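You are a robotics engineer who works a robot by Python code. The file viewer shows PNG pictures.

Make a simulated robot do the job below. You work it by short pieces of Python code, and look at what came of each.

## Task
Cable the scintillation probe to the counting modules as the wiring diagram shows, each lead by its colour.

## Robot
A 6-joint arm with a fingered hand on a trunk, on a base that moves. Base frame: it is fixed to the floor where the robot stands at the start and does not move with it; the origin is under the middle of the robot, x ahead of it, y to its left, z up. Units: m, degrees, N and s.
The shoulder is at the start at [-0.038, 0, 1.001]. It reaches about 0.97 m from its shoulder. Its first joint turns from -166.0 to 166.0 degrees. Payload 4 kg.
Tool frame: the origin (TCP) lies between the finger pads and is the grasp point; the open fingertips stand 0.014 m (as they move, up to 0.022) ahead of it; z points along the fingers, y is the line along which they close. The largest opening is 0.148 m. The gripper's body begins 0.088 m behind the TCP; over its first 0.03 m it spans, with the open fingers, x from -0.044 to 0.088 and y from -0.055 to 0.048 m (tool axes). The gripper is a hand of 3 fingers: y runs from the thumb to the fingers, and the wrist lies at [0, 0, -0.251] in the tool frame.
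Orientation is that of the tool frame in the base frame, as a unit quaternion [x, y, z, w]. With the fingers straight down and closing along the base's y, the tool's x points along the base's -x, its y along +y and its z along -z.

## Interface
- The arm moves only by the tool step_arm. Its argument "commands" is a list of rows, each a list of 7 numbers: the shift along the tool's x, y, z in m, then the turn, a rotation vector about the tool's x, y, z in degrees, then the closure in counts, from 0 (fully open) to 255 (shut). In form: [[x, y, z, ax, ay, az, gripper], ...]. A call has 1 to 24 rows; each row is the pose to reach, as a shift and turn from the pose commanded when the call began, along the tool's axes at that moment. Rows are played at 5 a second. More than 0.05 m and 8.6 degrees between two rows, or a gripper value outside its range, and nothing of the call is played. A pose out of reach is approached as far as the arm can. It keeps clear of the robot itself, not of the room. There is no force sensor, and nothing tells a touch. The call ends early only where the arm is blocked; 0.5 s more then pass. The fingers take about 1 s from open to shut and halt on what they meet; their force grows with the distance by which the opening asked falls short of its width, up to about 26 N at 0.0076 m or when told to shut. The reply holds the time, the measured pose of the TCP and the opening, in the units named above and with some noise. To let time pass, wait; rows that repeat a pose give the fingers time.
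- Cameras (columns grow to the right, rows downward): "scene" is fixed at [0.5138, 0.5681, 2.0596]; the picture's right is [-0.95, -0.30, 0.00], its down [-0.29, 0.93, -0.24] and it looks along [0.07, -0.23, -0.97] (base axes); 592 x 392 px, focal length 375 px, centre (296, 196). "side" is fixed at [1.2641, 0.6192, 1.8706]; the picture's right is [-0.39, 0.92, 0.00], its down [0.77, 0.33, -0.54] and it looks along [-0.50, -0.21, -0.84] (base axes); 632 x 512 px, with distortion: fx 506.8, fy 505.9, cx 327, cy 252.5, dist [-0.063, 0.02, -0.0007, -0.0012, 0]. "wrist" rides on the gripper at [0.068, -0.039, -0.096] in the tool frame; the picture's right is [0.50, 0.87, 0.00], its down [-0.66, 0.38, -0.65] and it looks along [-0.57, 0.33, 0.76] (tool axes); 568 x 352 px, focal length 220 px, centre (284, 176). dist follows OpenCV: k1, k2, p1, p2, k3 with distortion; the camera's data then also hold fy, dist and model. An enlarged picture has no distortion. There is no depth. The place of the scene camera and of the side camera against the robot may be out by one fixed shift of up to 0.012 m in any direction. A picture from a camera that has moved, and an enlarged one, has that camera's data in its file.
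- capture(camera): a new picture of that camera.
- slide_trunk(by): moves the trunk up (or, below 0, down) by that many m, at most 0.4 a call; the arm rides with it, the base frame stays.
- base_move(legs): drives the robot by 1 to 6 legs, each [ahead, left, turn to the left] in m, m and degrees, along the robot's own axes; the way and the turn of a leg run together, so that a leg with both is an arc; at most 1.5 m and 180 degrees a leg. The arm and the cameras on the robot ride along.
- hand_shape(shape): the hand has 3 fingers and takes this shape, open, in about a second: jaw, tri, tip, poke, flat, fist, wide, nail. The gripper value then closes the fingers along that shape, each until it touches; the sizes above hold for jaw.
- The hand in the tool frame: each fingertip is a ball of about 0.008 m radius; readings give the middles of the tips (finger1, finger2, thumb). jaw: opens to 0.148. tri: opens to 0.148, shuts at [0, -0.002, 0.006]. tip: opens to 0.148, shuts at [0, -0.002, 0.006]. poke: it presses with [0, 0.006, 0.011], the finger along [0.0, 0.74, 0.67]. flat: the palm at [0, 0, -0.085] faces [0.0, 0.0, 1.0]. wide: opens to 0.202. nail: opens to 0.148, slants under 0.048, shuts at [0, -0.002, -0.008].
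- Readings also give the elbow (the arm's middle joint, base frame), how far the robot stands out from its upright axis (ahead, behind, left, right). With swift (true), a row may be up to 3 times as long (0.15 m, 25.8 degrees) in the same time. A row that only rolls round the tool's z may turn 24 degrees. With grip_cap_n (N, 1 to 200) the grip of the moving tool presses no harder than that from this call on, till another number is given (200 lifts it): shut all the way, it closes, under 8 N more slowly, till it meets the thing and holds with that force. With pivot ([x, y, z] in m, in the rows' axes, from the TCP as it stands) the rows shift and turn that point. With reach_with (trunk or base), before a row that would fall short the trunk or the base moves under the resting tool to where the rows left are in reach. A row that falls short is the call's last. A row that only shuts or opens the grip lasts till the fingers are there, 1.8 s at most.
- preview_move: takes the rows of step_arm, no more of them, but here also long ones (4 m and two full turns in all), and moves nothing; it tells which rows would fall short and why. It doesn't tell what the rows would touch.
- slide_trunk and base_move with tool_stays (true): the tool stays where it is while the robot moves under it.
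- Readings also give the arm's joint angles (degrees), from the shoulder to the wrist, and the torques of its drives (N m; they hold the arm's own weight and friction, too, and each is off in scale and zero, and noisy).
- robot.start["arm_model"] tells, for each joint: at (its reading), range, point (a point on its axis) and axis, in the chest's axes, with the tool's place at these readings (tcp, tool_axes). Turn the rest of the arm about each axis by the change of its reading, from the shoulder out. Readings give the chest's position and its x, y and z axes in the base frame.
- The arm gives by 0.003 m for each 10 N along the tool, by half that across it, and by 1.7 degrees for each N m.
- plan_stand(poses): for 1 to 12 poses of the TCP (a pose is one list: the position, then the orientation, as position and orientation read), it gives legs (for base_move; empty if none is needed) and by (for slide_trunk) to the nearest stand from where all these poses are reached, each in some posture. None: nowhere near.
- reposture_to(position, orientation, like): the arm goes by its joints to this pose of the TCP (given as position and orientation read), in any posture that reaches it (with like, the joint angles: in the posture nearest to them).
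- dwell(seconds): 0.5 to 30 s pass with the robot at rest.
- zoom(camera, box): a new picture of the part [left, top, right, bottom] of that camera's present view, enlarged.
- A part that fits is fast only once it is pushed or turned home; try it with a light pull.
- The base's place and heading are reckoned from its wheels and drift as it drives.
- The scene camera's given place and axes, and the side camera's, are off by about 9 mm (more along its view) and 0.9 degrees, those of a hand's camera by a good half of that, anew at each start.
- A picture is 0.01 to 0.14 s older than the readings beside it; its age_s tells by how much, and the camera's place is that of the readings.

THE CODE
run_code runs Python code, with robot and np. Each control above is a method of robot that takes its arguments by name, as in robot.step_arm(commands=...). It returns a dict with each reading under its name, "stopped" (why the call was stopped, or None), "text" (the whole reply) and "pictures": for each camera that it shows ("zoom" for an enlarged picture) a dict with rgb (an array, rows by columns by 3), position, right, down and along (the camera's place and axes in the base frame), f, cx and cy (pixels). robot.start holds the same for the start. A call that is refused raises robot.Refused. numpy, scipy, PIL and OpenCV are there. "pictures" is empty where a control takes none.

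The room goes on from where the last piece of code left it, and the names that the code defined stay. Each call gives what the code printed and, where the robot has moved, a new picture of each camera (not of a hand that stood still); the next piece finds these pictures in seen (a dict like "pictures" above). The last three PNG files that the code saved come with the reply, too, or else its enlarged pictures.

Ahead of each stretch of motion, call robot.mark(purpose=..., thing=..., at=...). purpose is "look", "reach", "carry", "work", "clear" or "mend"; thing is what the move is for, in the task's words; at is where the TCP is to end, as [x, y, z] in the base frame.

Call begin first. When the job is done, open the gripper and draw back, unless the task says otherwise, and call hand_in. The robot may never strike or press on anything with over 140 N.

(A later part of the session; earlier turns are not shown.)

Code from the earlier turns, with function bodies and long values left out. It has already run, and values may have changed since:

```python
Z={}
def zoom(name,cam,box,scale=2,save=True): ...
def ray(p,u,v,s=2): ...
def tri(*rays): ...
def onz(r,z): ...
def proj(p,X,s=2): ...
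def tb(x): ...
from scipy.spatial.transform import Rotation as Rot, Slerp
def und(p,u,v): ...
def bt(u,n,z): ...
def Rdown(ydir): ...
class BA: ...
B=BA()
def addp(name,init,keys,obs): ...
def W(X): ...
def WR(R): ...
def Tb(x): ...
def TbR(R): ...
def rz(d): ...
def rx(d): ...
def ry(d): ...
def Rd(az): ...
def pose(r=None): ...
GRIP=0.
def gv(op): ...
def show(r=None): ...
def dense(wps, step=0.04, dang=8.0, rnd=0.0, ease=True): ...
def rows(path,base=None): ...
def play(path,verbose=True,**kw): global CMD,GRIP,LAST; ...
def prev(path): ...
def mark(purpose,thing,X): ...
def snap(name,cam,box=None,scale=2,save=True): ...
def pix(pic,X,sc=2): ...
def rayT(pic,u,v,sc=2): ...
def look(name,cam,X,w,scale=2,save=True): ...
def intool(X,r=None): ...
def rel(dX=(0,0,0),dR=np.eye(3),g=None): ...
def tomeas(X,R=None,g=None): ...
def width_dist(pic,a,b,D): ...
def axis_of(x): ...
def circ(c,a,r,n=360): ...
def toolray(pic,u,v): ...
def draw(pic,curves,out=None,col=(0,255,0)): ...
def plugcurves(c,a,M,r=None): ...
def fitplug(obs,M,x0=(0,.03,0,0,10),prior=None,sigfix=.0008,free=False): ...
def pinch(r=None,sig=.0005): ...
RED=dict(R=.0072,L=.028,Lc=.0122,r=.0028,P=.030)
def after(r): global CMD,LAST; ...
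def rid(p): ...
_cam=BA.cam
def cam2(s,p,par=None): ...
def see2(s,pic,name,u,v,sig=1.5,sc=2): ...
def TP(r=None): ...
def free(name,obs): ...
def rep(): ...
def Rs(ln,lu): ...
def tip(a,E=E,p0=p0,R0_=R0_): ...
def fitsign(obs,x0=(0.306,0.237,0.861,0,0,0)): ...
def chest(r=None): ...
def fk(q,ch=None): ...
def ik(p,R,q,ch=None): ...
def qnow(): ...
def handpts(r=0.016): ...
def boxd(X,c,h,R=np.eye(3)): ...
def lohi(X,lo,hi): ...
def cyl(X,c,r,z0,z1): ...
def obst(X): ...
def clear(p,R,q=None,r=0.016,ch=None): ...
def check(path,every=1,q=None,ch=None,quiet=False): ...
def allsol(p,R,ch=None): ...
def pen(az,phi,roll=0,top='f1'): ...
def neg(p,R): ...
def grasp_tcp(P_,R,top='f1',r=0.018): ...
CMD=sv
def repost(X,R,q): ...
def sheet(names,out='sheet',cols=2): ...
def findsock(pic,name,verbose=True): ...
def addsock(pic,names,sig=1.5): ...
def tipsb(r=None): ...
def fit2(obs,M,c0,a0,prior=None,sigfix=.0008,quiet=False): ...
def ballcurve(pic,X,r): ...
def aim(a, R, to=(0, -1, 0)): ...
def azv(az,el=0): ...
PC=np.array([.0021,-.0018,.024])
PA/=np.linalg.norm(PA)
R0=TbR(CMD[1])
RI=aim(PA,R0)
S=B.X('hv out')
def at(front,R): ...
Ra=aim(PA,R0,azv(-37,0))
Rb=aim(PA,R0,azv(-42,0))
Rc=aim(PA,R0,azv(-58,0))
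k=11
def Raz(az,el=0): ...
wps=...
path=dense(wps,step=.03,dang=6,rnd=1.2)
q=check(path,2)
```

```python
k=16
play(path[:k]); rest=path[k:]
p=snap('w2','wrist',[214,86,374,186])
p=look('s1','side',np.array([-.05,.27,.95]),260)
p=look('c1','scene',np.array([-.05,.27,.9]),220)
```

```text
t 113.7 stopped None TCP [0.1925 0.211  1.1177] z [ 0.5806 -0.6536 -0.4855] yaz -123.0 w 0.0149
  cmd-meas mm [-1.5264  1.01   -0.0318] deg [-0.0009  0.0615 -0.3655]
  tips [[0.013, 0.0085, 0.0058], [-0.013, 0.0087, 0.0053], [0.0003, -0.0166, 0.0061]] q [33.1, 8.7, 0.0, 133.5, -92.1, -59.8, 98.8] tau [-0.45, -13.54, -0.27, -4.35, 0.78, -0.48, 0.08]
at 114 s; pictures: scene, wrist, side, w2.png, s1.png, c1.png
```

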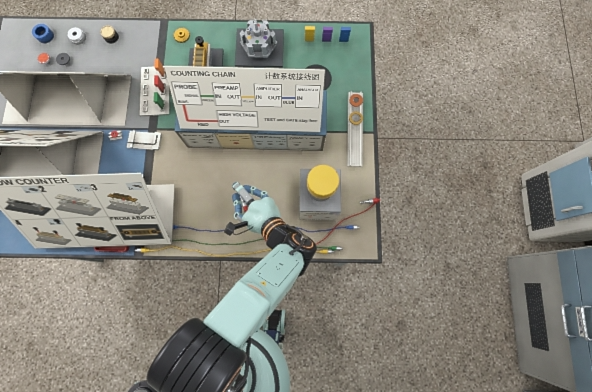

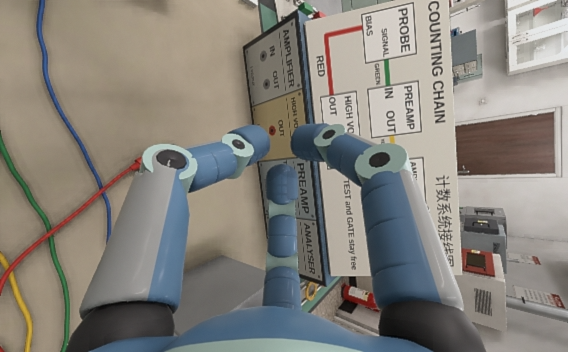

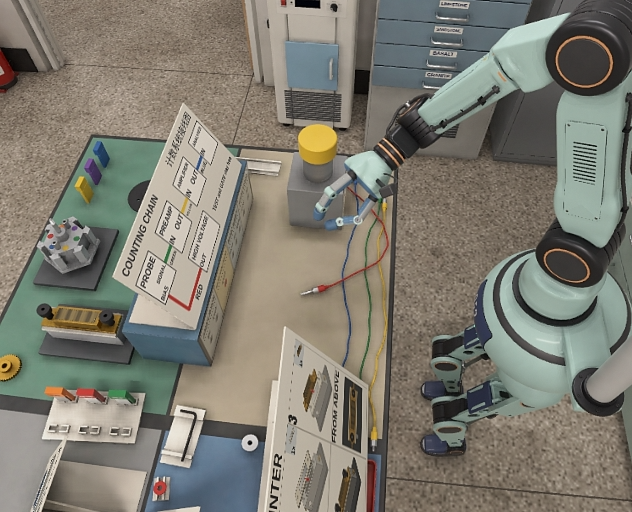

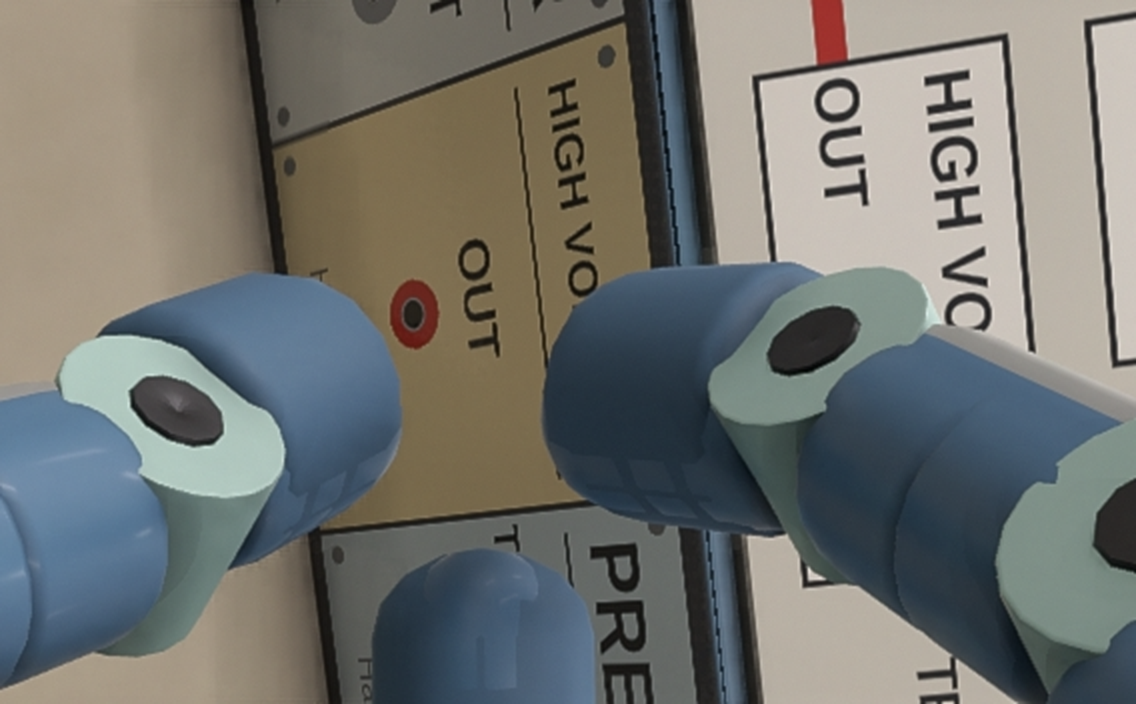

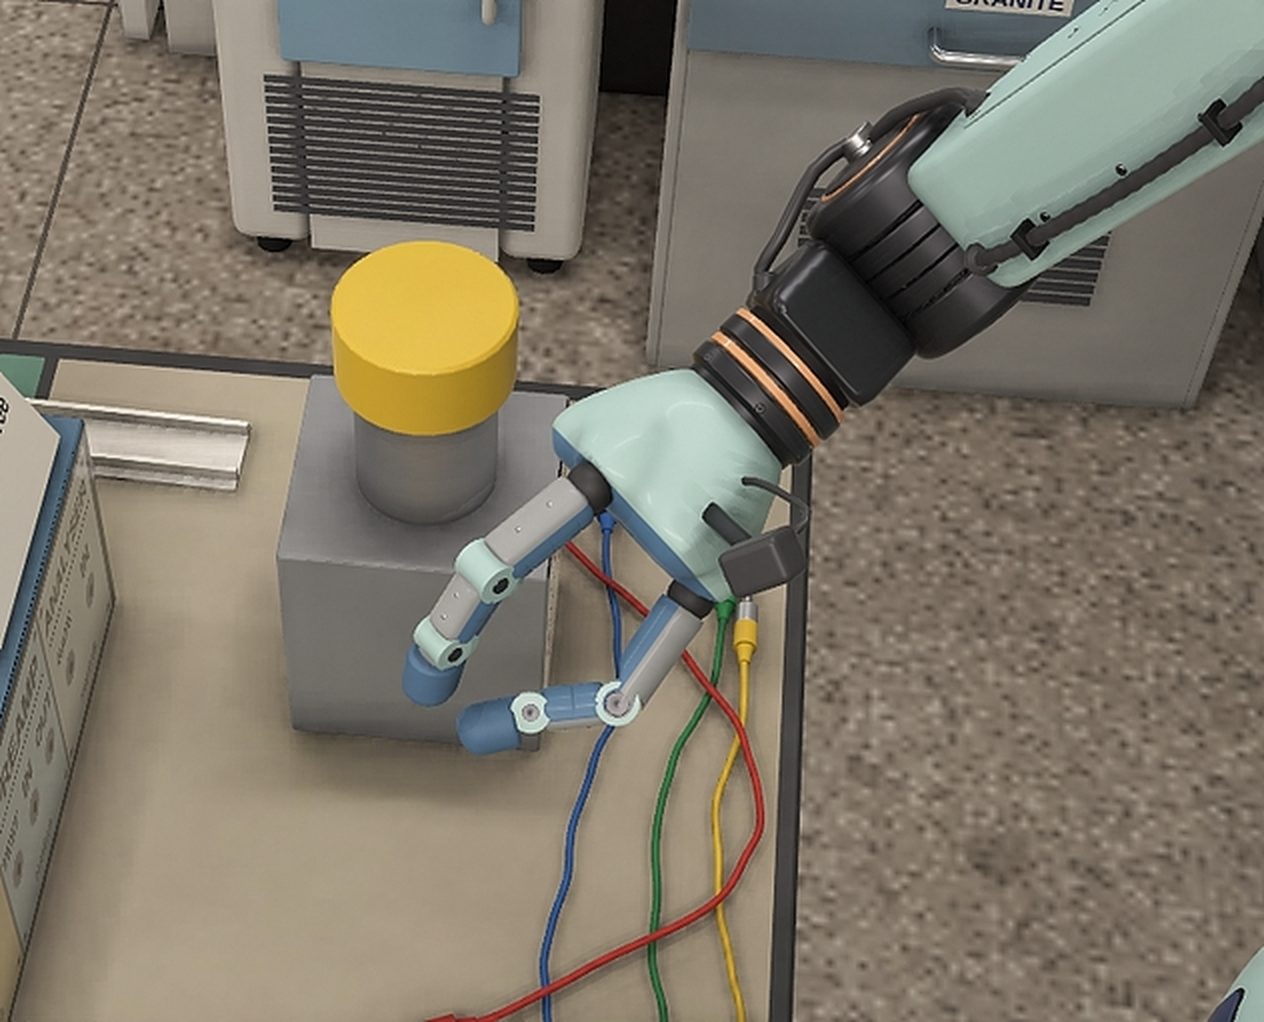

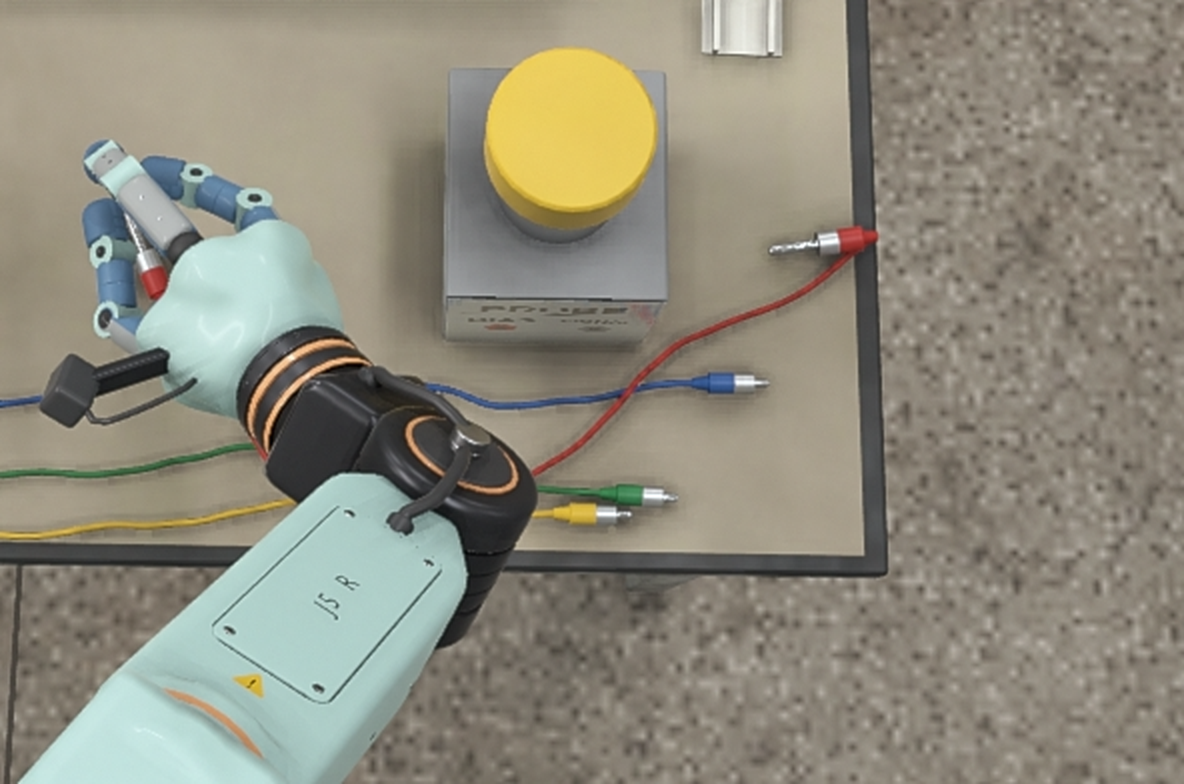

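```python
p=look('s1','side',np.array([.205,.19,.867]),60)
p=look('c1','scene',np.array([.205,.19,.867]),60)
p=look('c2','scene',np.array([-.18,.18,.867]),60)
```

```text
at 114 s; pictures: s1.png, c1.png, c2.png
```

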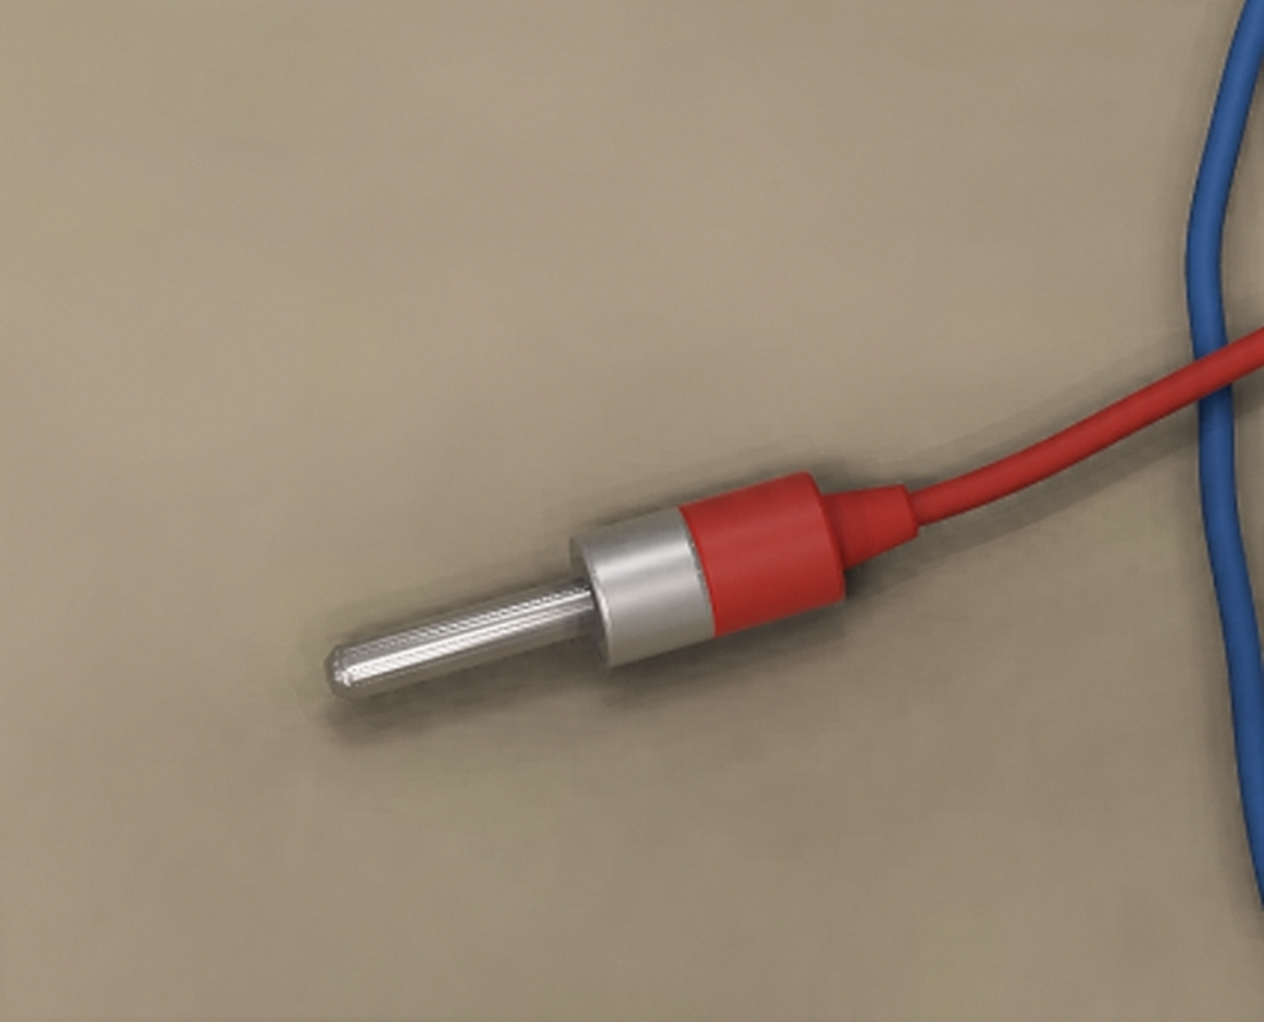

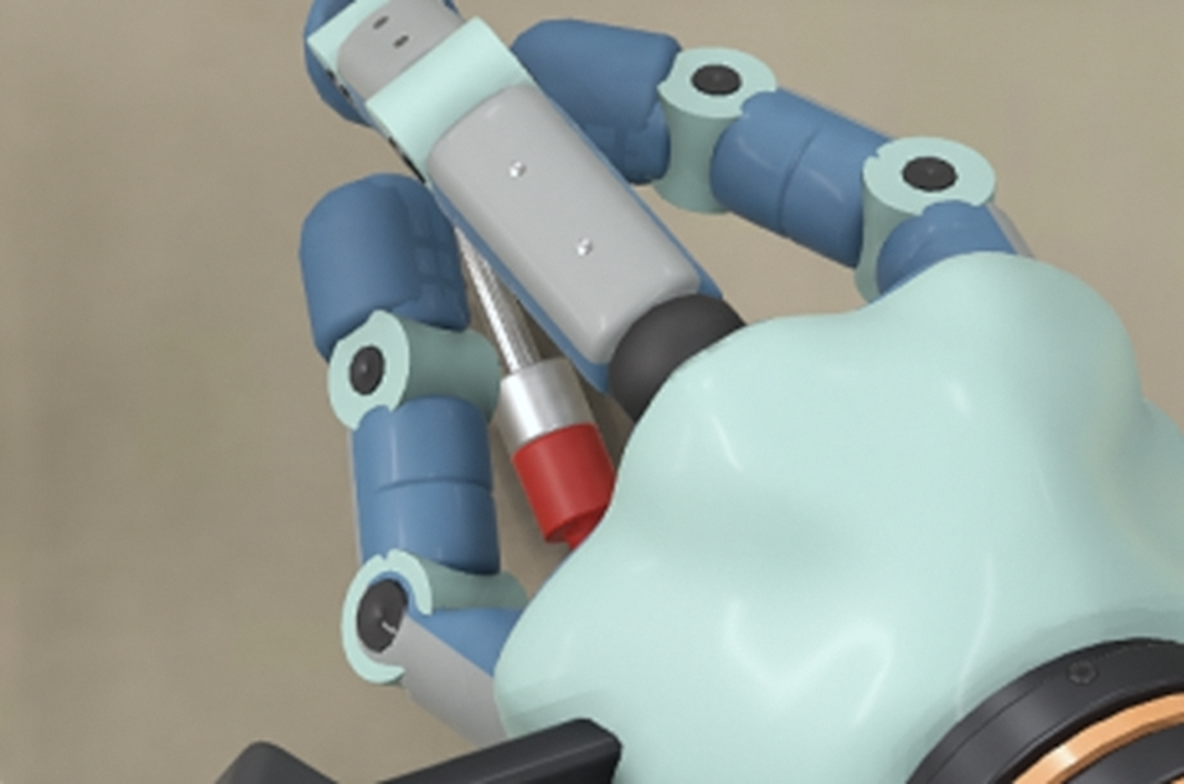

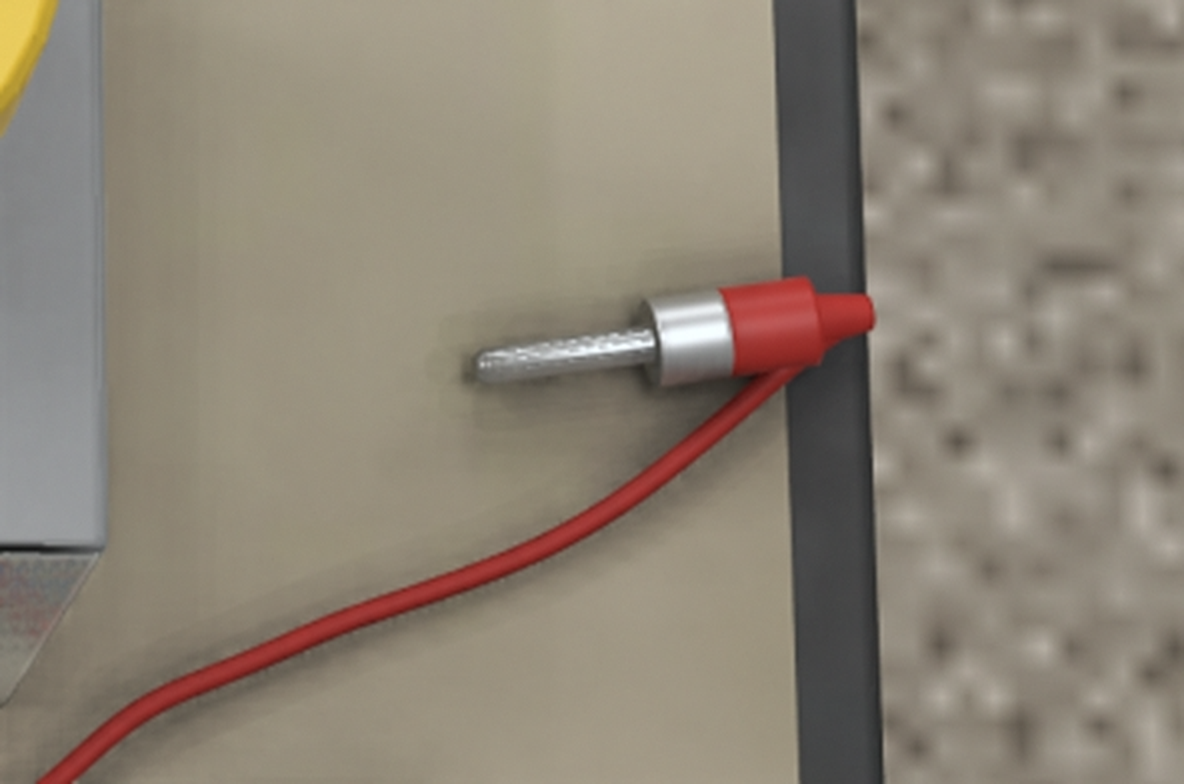

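```python
def ontable(M,pic,flat=True):
    p,R=TP(Z[pic]['read'])
    return lambda c,a:[((p+R@c)[2]-.86-M['R'])/.0003]+([(R@a)[2]/.01] if flat else [])
def fitb(obs,M,front,az,flat=True,**k):
    p,R=TP(Z[obs[0][0]]['read'])
    c,a=fit2(obs,M,R.T@(np.array(front)-p),R.T@azv(az),ontable(M,obs[0][0],flat),**k)
    return p+R@c,R@a
obs=[('s1','ball',348,672),('s1','pin',450,617),('s1','pin',460,668),('s1','pin',560,585),('s1','front',570,560),('s1','front',608,668),('s1','front',597,600),('s1','body',640,519),('s1','body',680,647),('s1','body',780,479),('s1','body',820,607),('s1','rear',830,530),('s1','col',700,570),
('c1','body',507,420),('c1','body',535,505),('c1','body',590,412),('c1','front',530,365),('c1','col',550,432),('c1','rear',575,520),('c1','pin',480,305),('c1','pin',517,303)]
F,A=fitb(obs,RED,[.205,.19,.867],-65,False)
F,A=fitb(obs,RED,[.205,.19,.867],-65,True)
print(F,A)
```

```text
tool: front [-174.1 -101.6  152.9] axis [0.241 0.477 0.845] | bench front [0.2182 0.1858 0.8673] tip [0.2306 0.1585 0.8666] az -65.6 el -1.2
 res [ 0.1 -0.8  0.   0.1 -0.1  0.1  0.3  0.3  0.5  0.3  0.4  0.   0.7 -2.4 -1.1 -3.8 -0.7 -0.7  0.5 -0.3 -0.9  1.2 -0.7 -0.4 -1.8 -1.4  0.   1.3  1.9  0.2]
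   f1 along -26.8 dist 260.9 height 260.6
   f2 along -33.4 dist 242.5 height 241.0
   th along -41.6 dist 239.7 height 239.7
tool: front [-174.  -101.7  152.9] axis [0.255 0.479 0.84 ] | bench front [0.2182 0.1859 0.8673] tip [0.2307 0.1586 0.867 ] az -65.3 el -0.4
 res [ 0.  -0.6 -0.2 -0.   0.1  0.   0.1  0.4  0.2  0.3  0.3  0.2  0.6 -3.  -1.4 -3.7 -0.3 -0.8  0.6 -0.3 -1.1  0.9 -0.4 -0.4 -1.7 -1.4  0.   1.3  1.9  0.2 -0.7]
   f1 along -23.0 dist 261.2 height 261.0
   f2 along -30.0 dist 242.9 height 241.5
   th along -38.1 dist 240.3 height 240.3
[0.2182 0.1859 0.8673] [ 0.4181 -0.9084 -0.0069]
at 114 s; pictures: none, as the robot has not moved
```

```python
def pengrasp(F,A,back=.019,phi=52,dyaw=0,r=.020,h=.008,top='f1'):
    az=np.degrees(np.arctan2(A[1],A[0])); R=pen(az+dyaw,phi,0,top); P_=F-A*back; P_=np.array([P_[0],P_[1],.86+h])
    return grasp_tcp(P_,R,top,r),R
for phi,dy in((52,0),(48,0),(50,5),(45,0)):
    G,RG=pengrasp(F,A,.019,phi,dy); print(phi,dy,G)
    path=dense([(G+[0,0,.03],RG,gv(.024)),(G,RG,gv(.024))],step=.035,dang=7); check(path,20)
```

```text
52 0 [0.2108 0.2018 0.8796]
0 [0.193 0.211 1.101] [ 32.  10. 135. -89. -58.  96.] dq 3 
7 [0.211 0.202 0.88 ] [ 19.  41. 139. -41. -57.  57.] dq 3 
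rows 8 max dq 9 {'table': (-2, 'f150', 7), 'bin': (178, 'f30', 6), 'diag': (188, 'f30', 4), 'probe': (91, 'palm', 4), 'sign': (158, 'cam', 7)}
48 0 [0.2112 0.2011 0.8794]
0 [0.193 0.211 1.101] [ 32.  10. 135. -89. -57.  96.] dq 3 
7 [0.211 0.201 0.879] [ 17.  39. 138. -41. -51.  60.] dq 3 
rows 8 max dq 9 {'table': (-1, 'f150', 7), 'bin': (176, 'f30', 6), 'diag': (187, 'f30', 4), 'probe': (92, 'palm', 4), 'sign': (155, 'cam', 6)}
50 5 [0.2111 0.2015 0.8795]
0 [0.193 0.211 1.101] [ 32.  10. 135. -89. -58.  96.] dq 3 
7 [0.211 0.202 0.88 ] [ 20.  40. 137. -49. -53.  60.] dq 3 
rows 8 max dq 7 {'table': (-1, 'f150', 7), 'bin': (177, 'f30', 6), 'diag': (188, 'f30', 4), 'probe': (86, 'palm', 4), 'sign': (163, 'cam', 7)}
45 0 [0.2114 0.2006 0.8793]
0 [0.193 0.211 1.101] [ 32.  10. 135. -89. -57.  97.] dq 3 
7 [0.211 0.201 0.879] [ 16.  37. 137. -41. -46.  62.] dq 3 
rows 8 max dq 9 {'table': (-1, 'f150', 7), 'bin': (174, 'f30', 6), 'diag': (186, 'f30', 4), 'probe': (93, 'palm', 4), 'sign': (152, 'cam', 7)}
at 114 s; pictures: none, as the robot has not moved
```

```python
G,RG=pengrasp(F,A,.0185,50,0)
mark('mend','red lead',G)
play(dense([(G+[0,0,.017],RG,gv(.0245))],step=.035,dang=7))
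print(tipsb())
p=snap('w2','wrist',[194,96,354,196])
p=look('s1','side',F,70)
```

```text
t 115.6 stopped None TCP [0.2117 0.1999 0.896 ] z [ 0.3229 -0.6938 -0.6437] yaz -134.8 w 0.0228
  cmd-meas mm [-0.4372  1.1278  0.517 ] deg [-0.1299  0.1156 -0.1094]
  tips [[0.0171, 0.01, 0.0058], [-0.0164, 0.0094, 0.0062], [-0.0005, -0.0202, 0.0056]] q [18.3, 37.2, 0.0, 138.9, -42.4, -52.3, 60.6] tau [-0.63, -19.41, -0.32, -1.49, 0.27, -0.51, 0.13]
[[0.2187 0.1842 0.9074]
 [0.1963 0.1943 0.8847]
 [0.2263 0.2094 0.8844]]
at 116 s; pictures: scene, wrist, side, w2.png, s1.png
```

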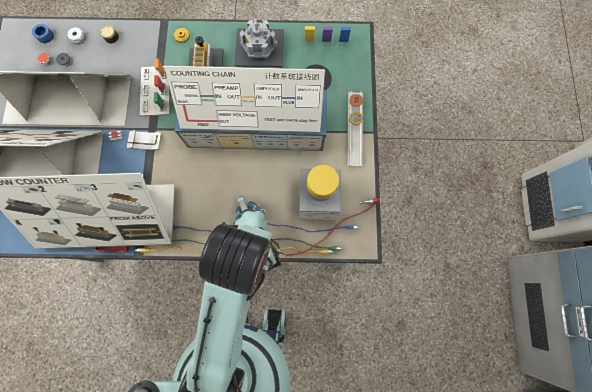

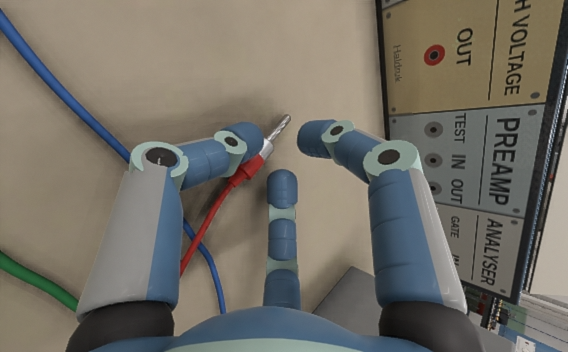

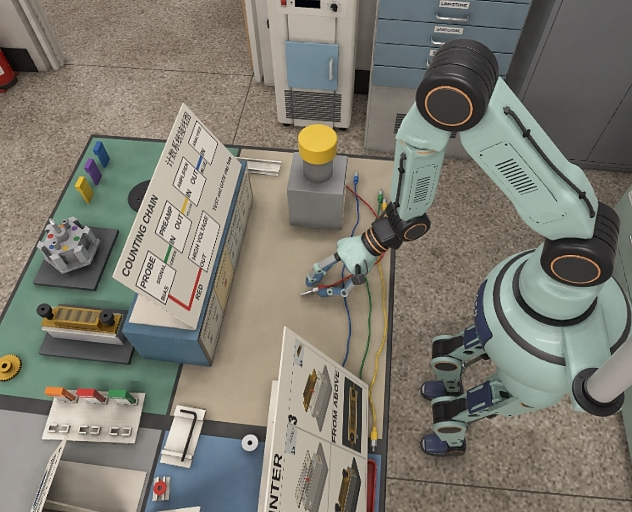

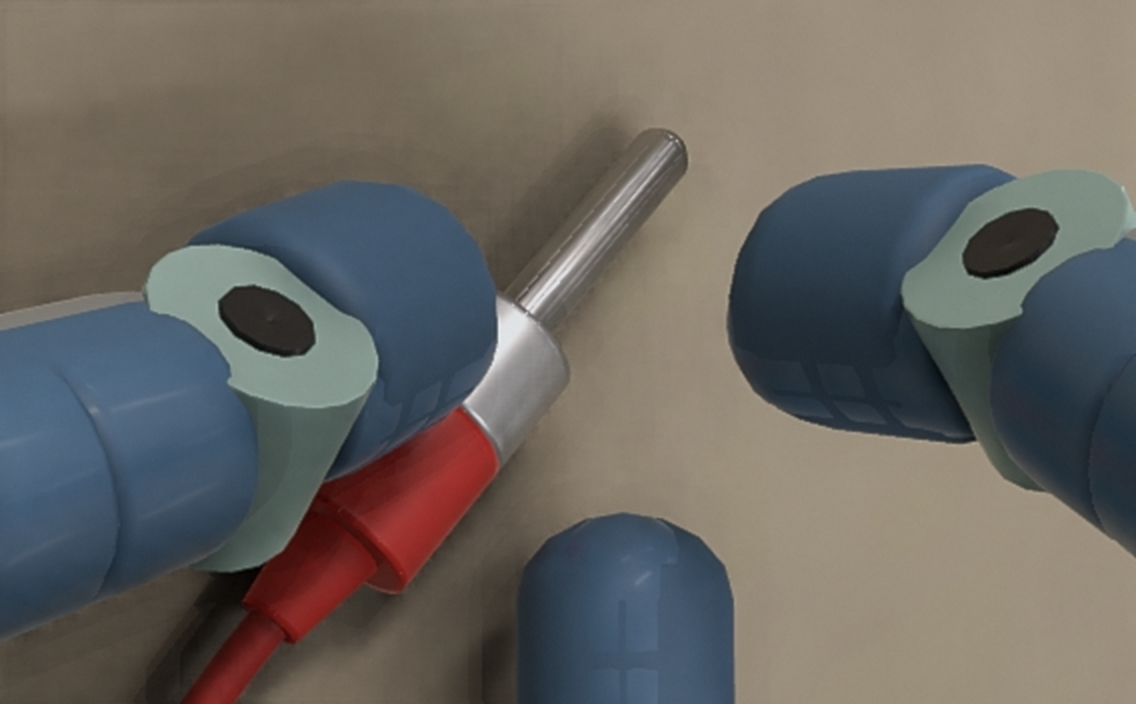

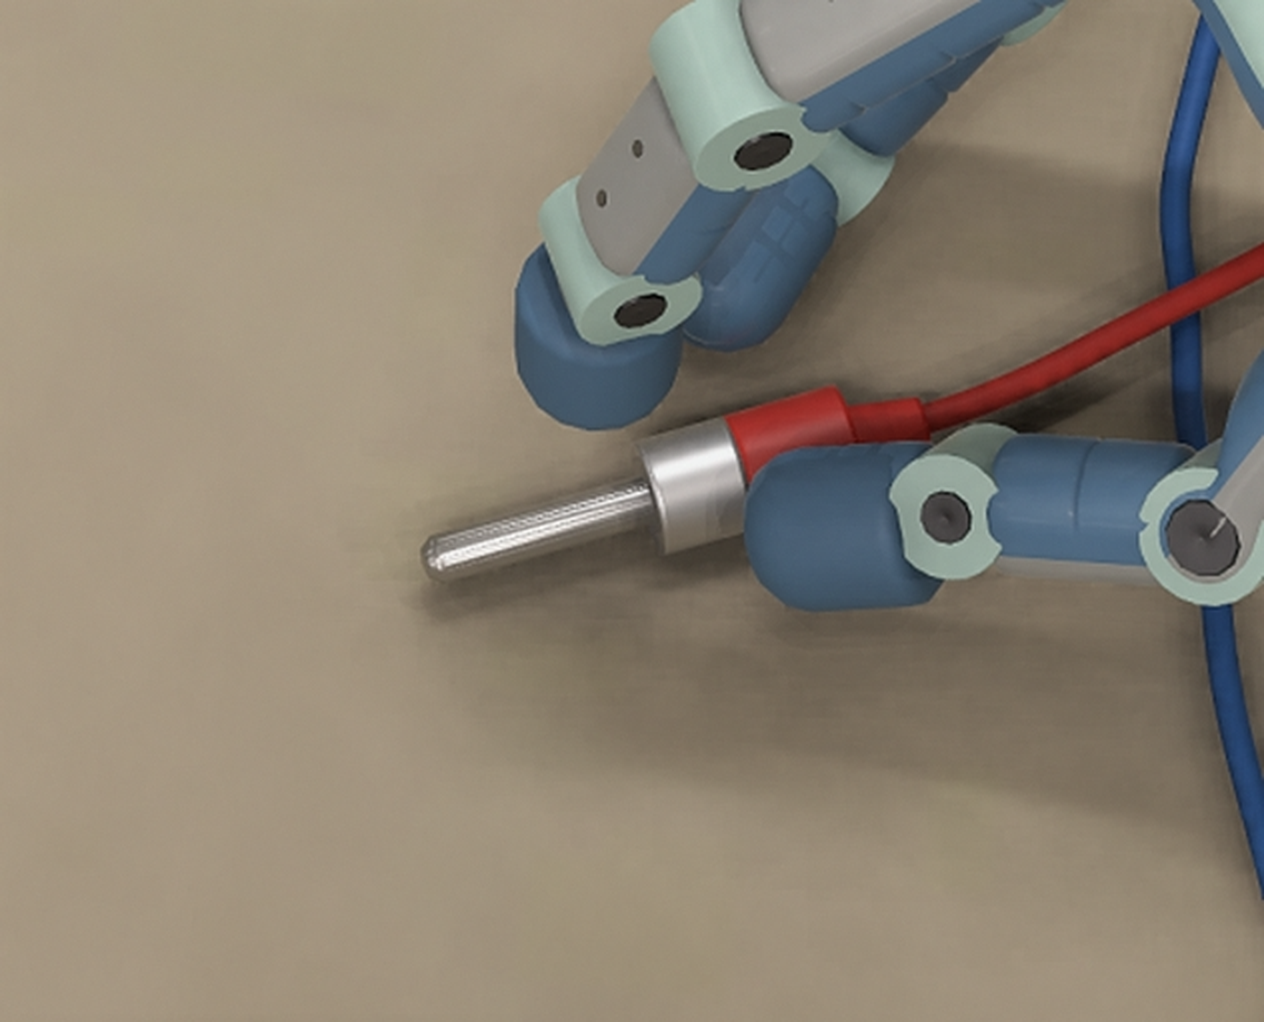

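```python
obs=[('w2','tip',668,129),('w2','pin',510,286),('w2','pin',610,165),('w2','pin',560,321),('w2','pin',670,188),('w2','front',520,305),('w2','front',560,350),('w2','body',535,423),('w2','body',450,530),('w2','rear',395,594),('w2','rear',350,525),('w2','col',480,425)]
F2,A2=fitb(obs,RED,F,-65)
obs+=[('s1','ball',443,558),('s1','pin',540,508),('s1','pin',550,553),('s1','front',667,553),('s1','front',658,490),('s1','body',690,428),('s1','body',800,396),('s1','body',700,544),('s1','col',738,450)]
F2,A2=fitb(obs,RED,F,-65)
T=tipsb(); m=(T[1]+T[2])/2; lt=np.cross([0,0,1],A2); print('mid along',(m-F2)@A2,'lat',(m-F2)@lt,'h',m[2]-.86)
```

```text
tool: front [-10.6  -9.6  28.5] axis [0.528 0.323 0.785] | bench front [0.2198 0.1895 0.8669] tip [0.232  0.1621 0.866 ] az -66.0 el -1.8
 res [-0.4  0.6  1.7  0.6  0.9 -2.  -2.2 -0.1  0.1  0.5  4.1  1.  -0.9 -3.2]
   f1 along 3.1 dist 40.7 height 40.6
   f2 along -14.5 dist 26.1 height 17.3
   th along -16.1 dist 21.9 height 16.9
tool: front [-10.6  -9.6  28.6] axis [0.53  0.322 0.784] | bench front [0.2198 0.1895 0.8669] tip [0.232  0.1621 0.866 ] az -66.0 el -1.7
 res [-0.5  0.7  1.7  0.5  0.9 -2.  -2.2 -0.2 -0.   0.4  4.2  1.1  0.  -0.6  0.1  0.1  0.6  0.3  2.1  0.3  0.3 -0.1 -1.4  0.1 -3.4  0.3 -1.  -3. ]
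   f1 along 3.1 dist 40.8 height 40.6
   f2 along -14.5 dist 26.1 height 17.3
   th along -16.1 dist 22.0 height 17.0
mid along -0.015291739077381617 lat -0.0027592057789781804 h 0.024537022334841452
at 116 s; pictures: none, as the robot has not moved
```

```python
p=look('c1','scene',F,66)
for k in ('w2','s1','c1'): draw(k,[ballcurve(k,t,.008) for t in T]+([circ(F2+A2*s,A2,rr,48) for s,rr in [(0,.0072),(-.028,.0072),(.0272,.0028)]]))
print({k:np.round(v,4) for k,v in B.par.items() if k.startswith(('o','d','w','s'))} if isinstance(B.par,dict) else B.par)
```

```text
{'scenep0': np.float64(-0.0114), 'scener0': np.float64(-0.0073), 'scenep1': np.float64(0.0041), 'scener1': np.float64(-0.0001), 'scenep2': np.float64(0.0033), 'scener2': np.float64(-0.0027), 'sidep0': np.float64(-0.0037), 'sider0': np.float64(0.0083), 'sidep1': np.float64(-0.0001), 'sider1': np.float64(0.0126), 'sidep2': np.float64(-0.0041), 'sider2': np.float64(0.0042), 'wristp0': np.float64(0.0022), 'wristr0': np.float64(0.0026), 'wristp1': np.float64(0.0048), 'wristr1': np.float64(-0.0085), 'wristp2': np.float64(-0.0028), 'wristr2': np.float64(0.0104), 'ox0': np.float64(0.6055), 'oy0': np.float64(0.1404), 'ot0': np.float64(0.2827), 'su1': np.float64(0.5168), 'sn': np.float64(0.089), 'sz': np.float64(1.1229), 'su0': np.float64(0.0974), 'sign bot far.1': np.float64(0.24), 'sz0': np.float64(0.8646), 'sign bot near.1': np.float64(0.2373), 'diag top near.0': np.float64(-0.0206), 'diag top near.1': np.float64(-0.1084), 'diag top near.2': np.float64(1.1759), 'signal.0': np.float64(-0.0504), 'dom a.0': np.float64(-0.1266), 'dom a.1': np.float64(-0.4148), 'dom b.0': np.float64(-0.0936), 'dom b.1': np.float64(-0.4146), 'dom c.0': np.float64(-0.12), 'dom c.1': np.float64(-0.42), 'dom c.2': np.float64(0.92), 'ox1':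 np.float64(0.6189), 'oy1': np.float64(0.1491), 'ot1': np.float64(0.3027)}
at 116 s; pictures: w2_o.png, s1_o.png, c1_o.png
```

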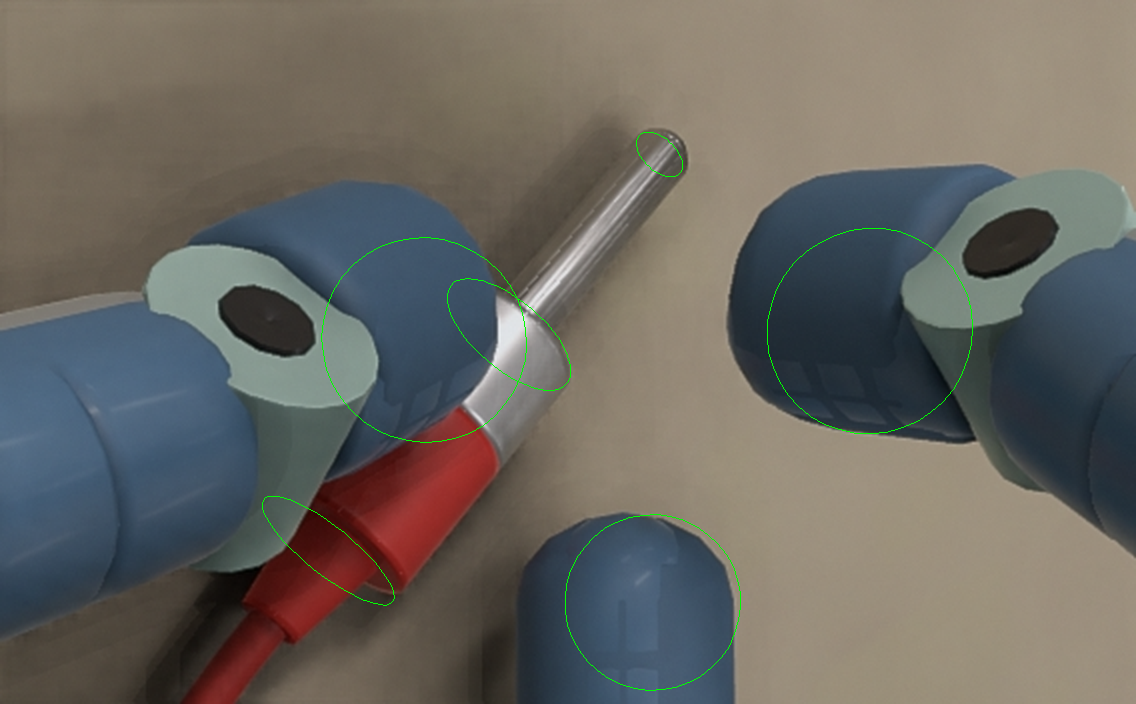

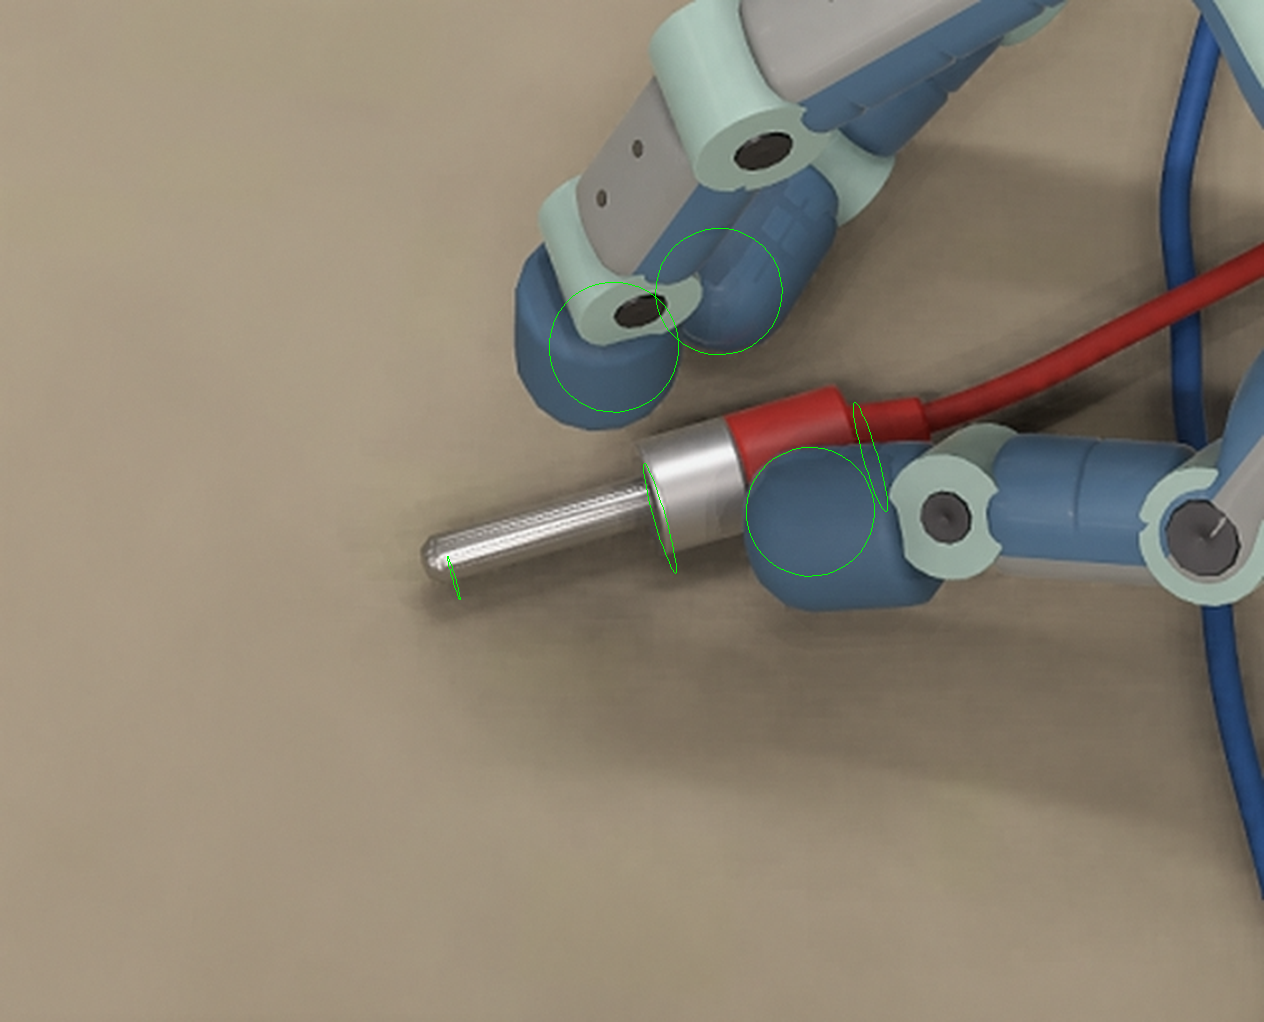

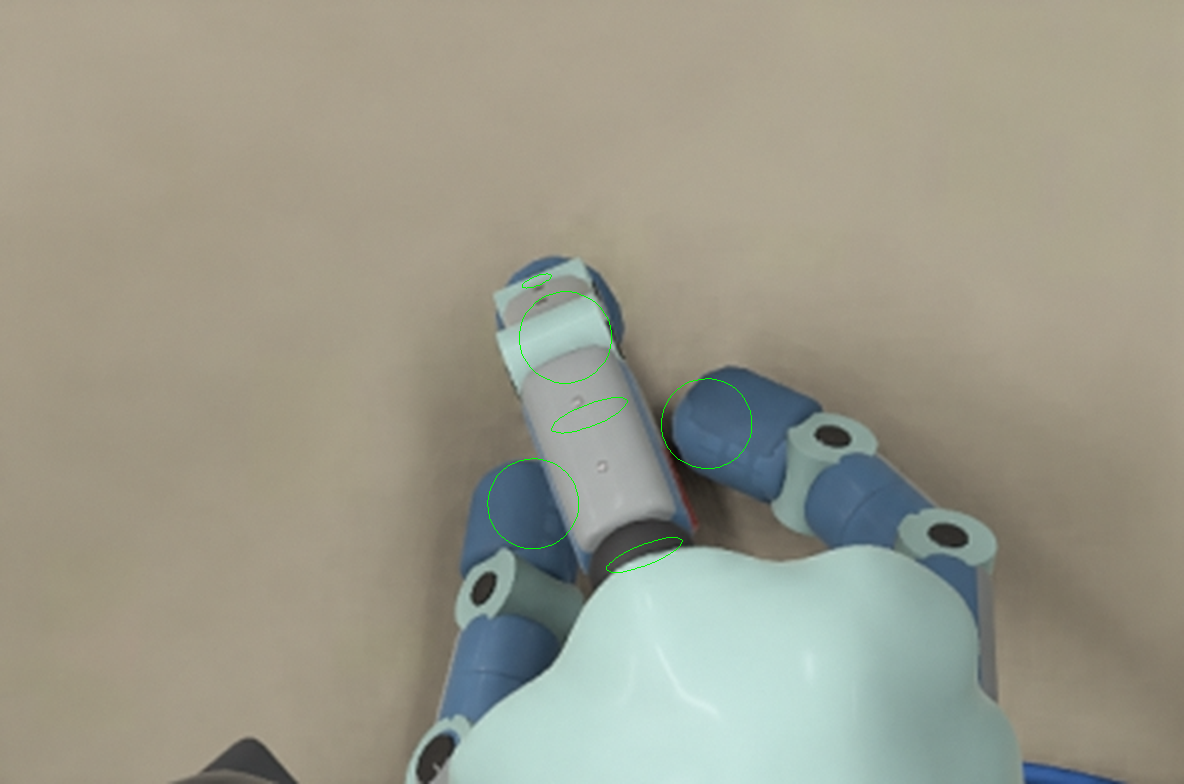

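```python
Z['w_r1']=Z['w2']; Z['s_r1']=Z['s1']
p=snap('w_f2','wrist',[164,160,404,310])
p=snap('w_r1s','wrist',[370,20,568,200])
```

```text
at 116 s; pictures: w_f2.png, w_r1s.png
```

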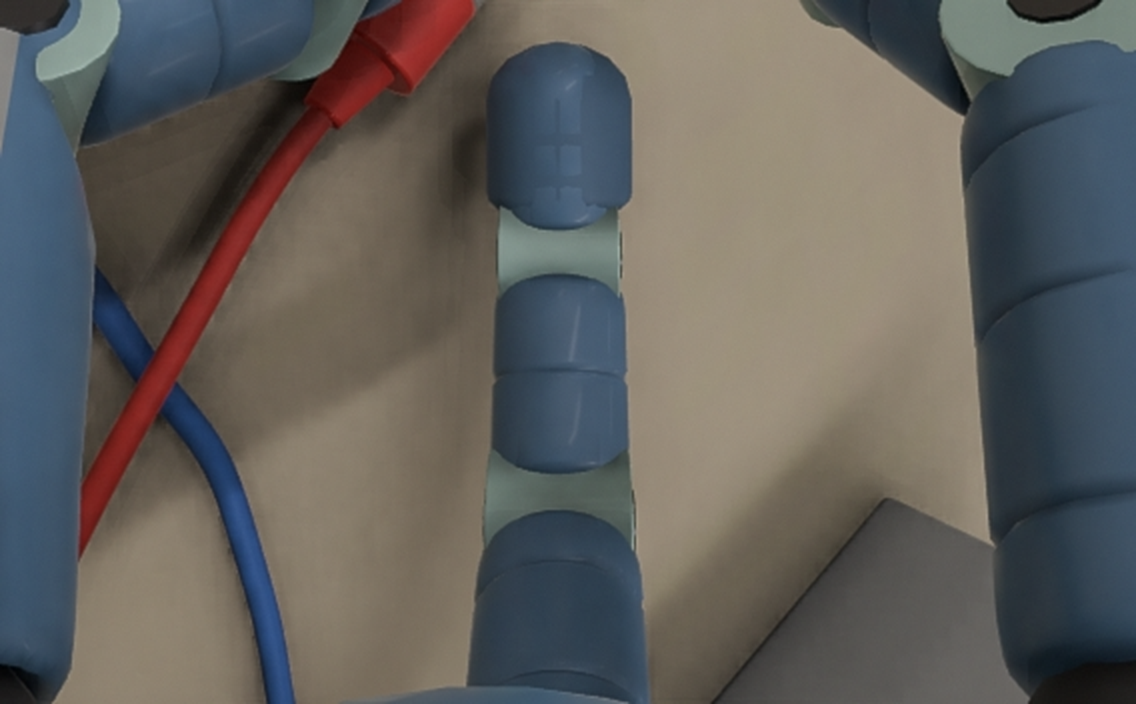

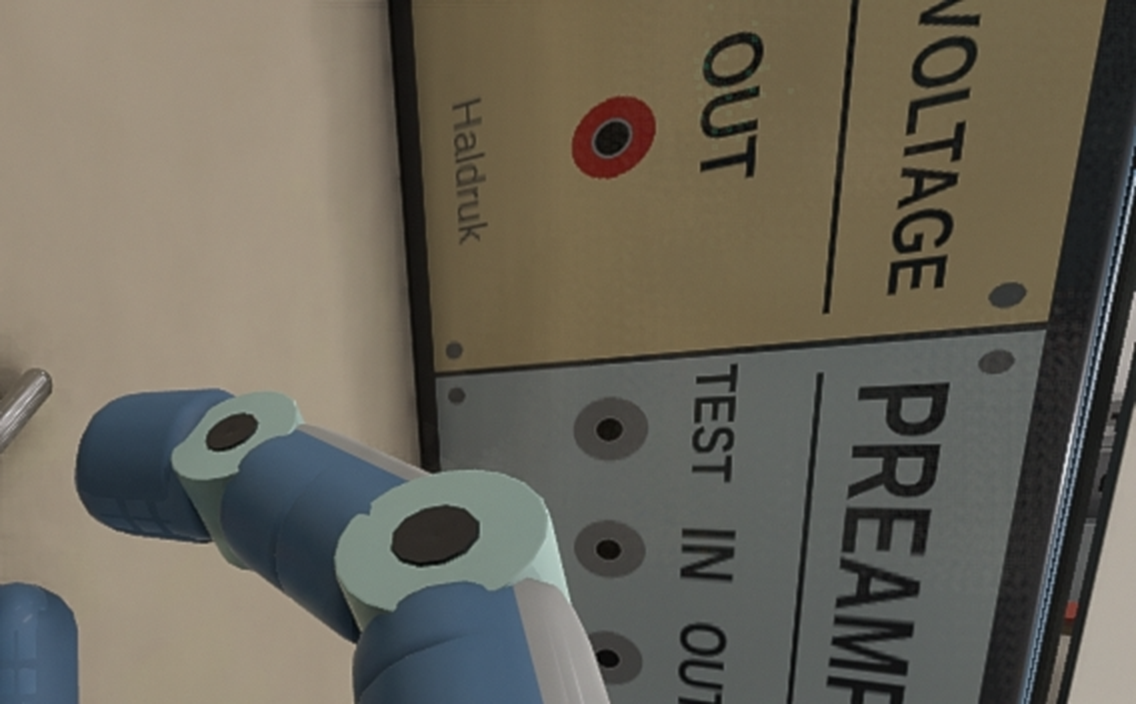

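```python
d2=np.array([-.866,.5,0])
FOBS=[('w_f2',d2*.025+[0,0,0],559.5),('w_f2',d2*.036+[0,0,-.011],559.5),('w_f2',d2*.048+[0,0,-.04],559.5),('w_f2',d2*.040+[0,0,-.062],558.5)]
_res=type(B).res
def res3(s,x,keys,show=False):
    out=_res(s,x,keys,show); par=dict(zip(keys,x)); e=[]
    for pic,Xt,u in FOBS:
        p=Z[pic]; R,t=_cam(s,p,par); Rt,ot=s.T(p['stand'],par); pp,Rr=pose(p['read']); X=Rt.T@(pp+Rr@Xt-ot); d=R.T@(X-t)
        e.append((p['cx']+p['f']*d[0]/d[2]-u/2)/p['f']*d[2]/.0003)
    if show: print('finger',np.round(e,1))
    return np.r_[out,e]
type(B).res=res3
addsock('w_r1s',['hv out','test','pre in'])
addp('redB3',F+A*.0272,(None,None,None),[('s_r1',443,558,3),('w_r1',660,155,3)])
B.add('rb3z',.8668,.0004); B.pts['redB3'][2]=('rb3z',0.)
old={n_:B.X(n_).copy() for n_ in ['hv out','pre in','amp in','bias']}; oldT=TP()[0]
B.solve(); rep()
print({n_:((B.X(n_)-old[n_])*1000).round(1) for n_ in old},(TP()[0]-oldT)*1000)
```

```text
w_r1s hv out [612.  138.7] off [-13.3  -1.5] area 1.20
w_r1s test [609.5 429.7] off [-13.4  -3.7] area 0.85
w_r1s pre in [608.4 549.9] off [-13.5  -3.1] area 0.82
finger [0.7 1.2 1.1 0.2]
cost 95.2 n 404
scene [-10.6787   4.3705   3.6888] [-0.4131 -0.0193 -0.2197]
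side [-3.1851  0.0387 -3.7942] [0.4929 0.7047 0.1711]
wrist [ 5.1879  4.8269 -2.5894] [ 0.1665 -0.7161  0.4812]
{'ox0': (0.605, 0.0009), 'oy0': (0.1403, 0.0008), 'ot0': (0.2837, 0.0023), 'zt': (0.8597, 0.0007), 'pu1': (0.0355, 0.0007), 'pn1': (0.235, 0.0004), 'pz': (0.997, 0.0007), 'pu0': (-0.0822, 0.0007), 'bu1': (0.4182, 0.0009), 'bz': (0.9986, 0.0009), 'bu0': (-0.0384, 0.0007), 'su1': (0.5171, 0.0012), 'sn': (0.089, 0.001), 'sz': (1.1224, 0.0018), 'su0': (0.0975, 0.0009), 'sz0': (0.8641, 0.002), 'zs': (0.9129, 0.0006), 'pn0': (0.1073, 0.0005), 'bn0': (-0.1471, 0.0007), 'zp': (0.9136, 0.0007), 'zB': (0.8675, 0.0008), 'ox1': (0.6199, 0.0008), 'oy1': (0.1474, 0.0007), 'ot1': (0.3028, 0.0019), 'zdom': (0.8663, 0.0009), 'pnf': (0.2359, 0.0005), 'rb3z': (0.8669, 0.0004)}
{'hv out': array([ 0.2,  0. , -0.8]), 'pre in': array([ 0.2,  0. , -0.8]), 'amp in': array([ 0.3,  0. , -0.8]), 'bias': array([ 0.3,  0. , -0.1])} [-0.6349  1.701   1.0714]
at 116 s; pictures: none, as the robot has not moved
```

```python
F2,A2=fitb(obs[:12],RED,F,-65)
F2,A2=fitb(obs,RED,F,-65)
T=tipsb(); m=(T[1]+T[2])/2; lt=np.cross([0,0,1],A2); print('mid along',(m-F2)@A2,'lat',(m-F2)@lt,'h',m[2]-.86, T)
print(TP()[0],Tb(pose()[0]),Tb(CMD[0]))
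for k in ('w2',): draw(k,[ballcurve(k,t,.008) for t in T]+([circ(F2+A2*s,A2,rr,48) for s,rr in [(0,.0072),(-.028,.0072),(.0272,.0028)]]))
```

```text
tool: front [-11.   -6.9  31.2] axis [0.546 0.318 0.775] | bench front [0.218  0.1877 0.8671] tip [0.2306 0.1604 0.8666] az -65.3 el -0.8
 res [-0.1  1.   2.   0.7  1.1 -1.4 -1.7  0.5  0.6 -0.4  3.1  1.  -0.5 -1.4]
   f1 along 1.0 dist 41.5 height 41.5
   f2 along -17.1 dist 25.0 height 18.5
   th along -18.3 dist 24.6 height 18.1
tool: front [-11.   -6.9  31.2] axis [0.546 0.318 0.775] | bench front [0.218  0.1877 0.8671] tip [0.2306 0.1605 0.8667] az -65.3 el -0.8
 res [-0.2  1.   2.   0.7  1.1 -1.4 -1.7  0.4  0.6 -0.3  3.1  1.1  0.1 -0.7  0.2  0.1  0.6  0.4  1.9  0.1  0.1  0.1 -1.4  0.2 -0.   0.3 -0.4 -1.3]
   f1 along 1.1 dist 41.5 height 41.5
   f2 along -17.1 dist 25.0 height 18.5
   th along -18.3 dist 24.6 height 18.1
mid along -0.01770919468637482 lat -0.00010740674535986607 h 0.025604638538747282 [[0.2181 0.186  0.9085]
 [0.1956 0.196  0.8858]
 [0.2256 0.2111 0.8854]]
[0.211  0.2016 0.8971] [0.2112 0.2018 0.896 ] [0.2107 0.2029 0.8965]
at 116 s; pictures: w2_o.png
```

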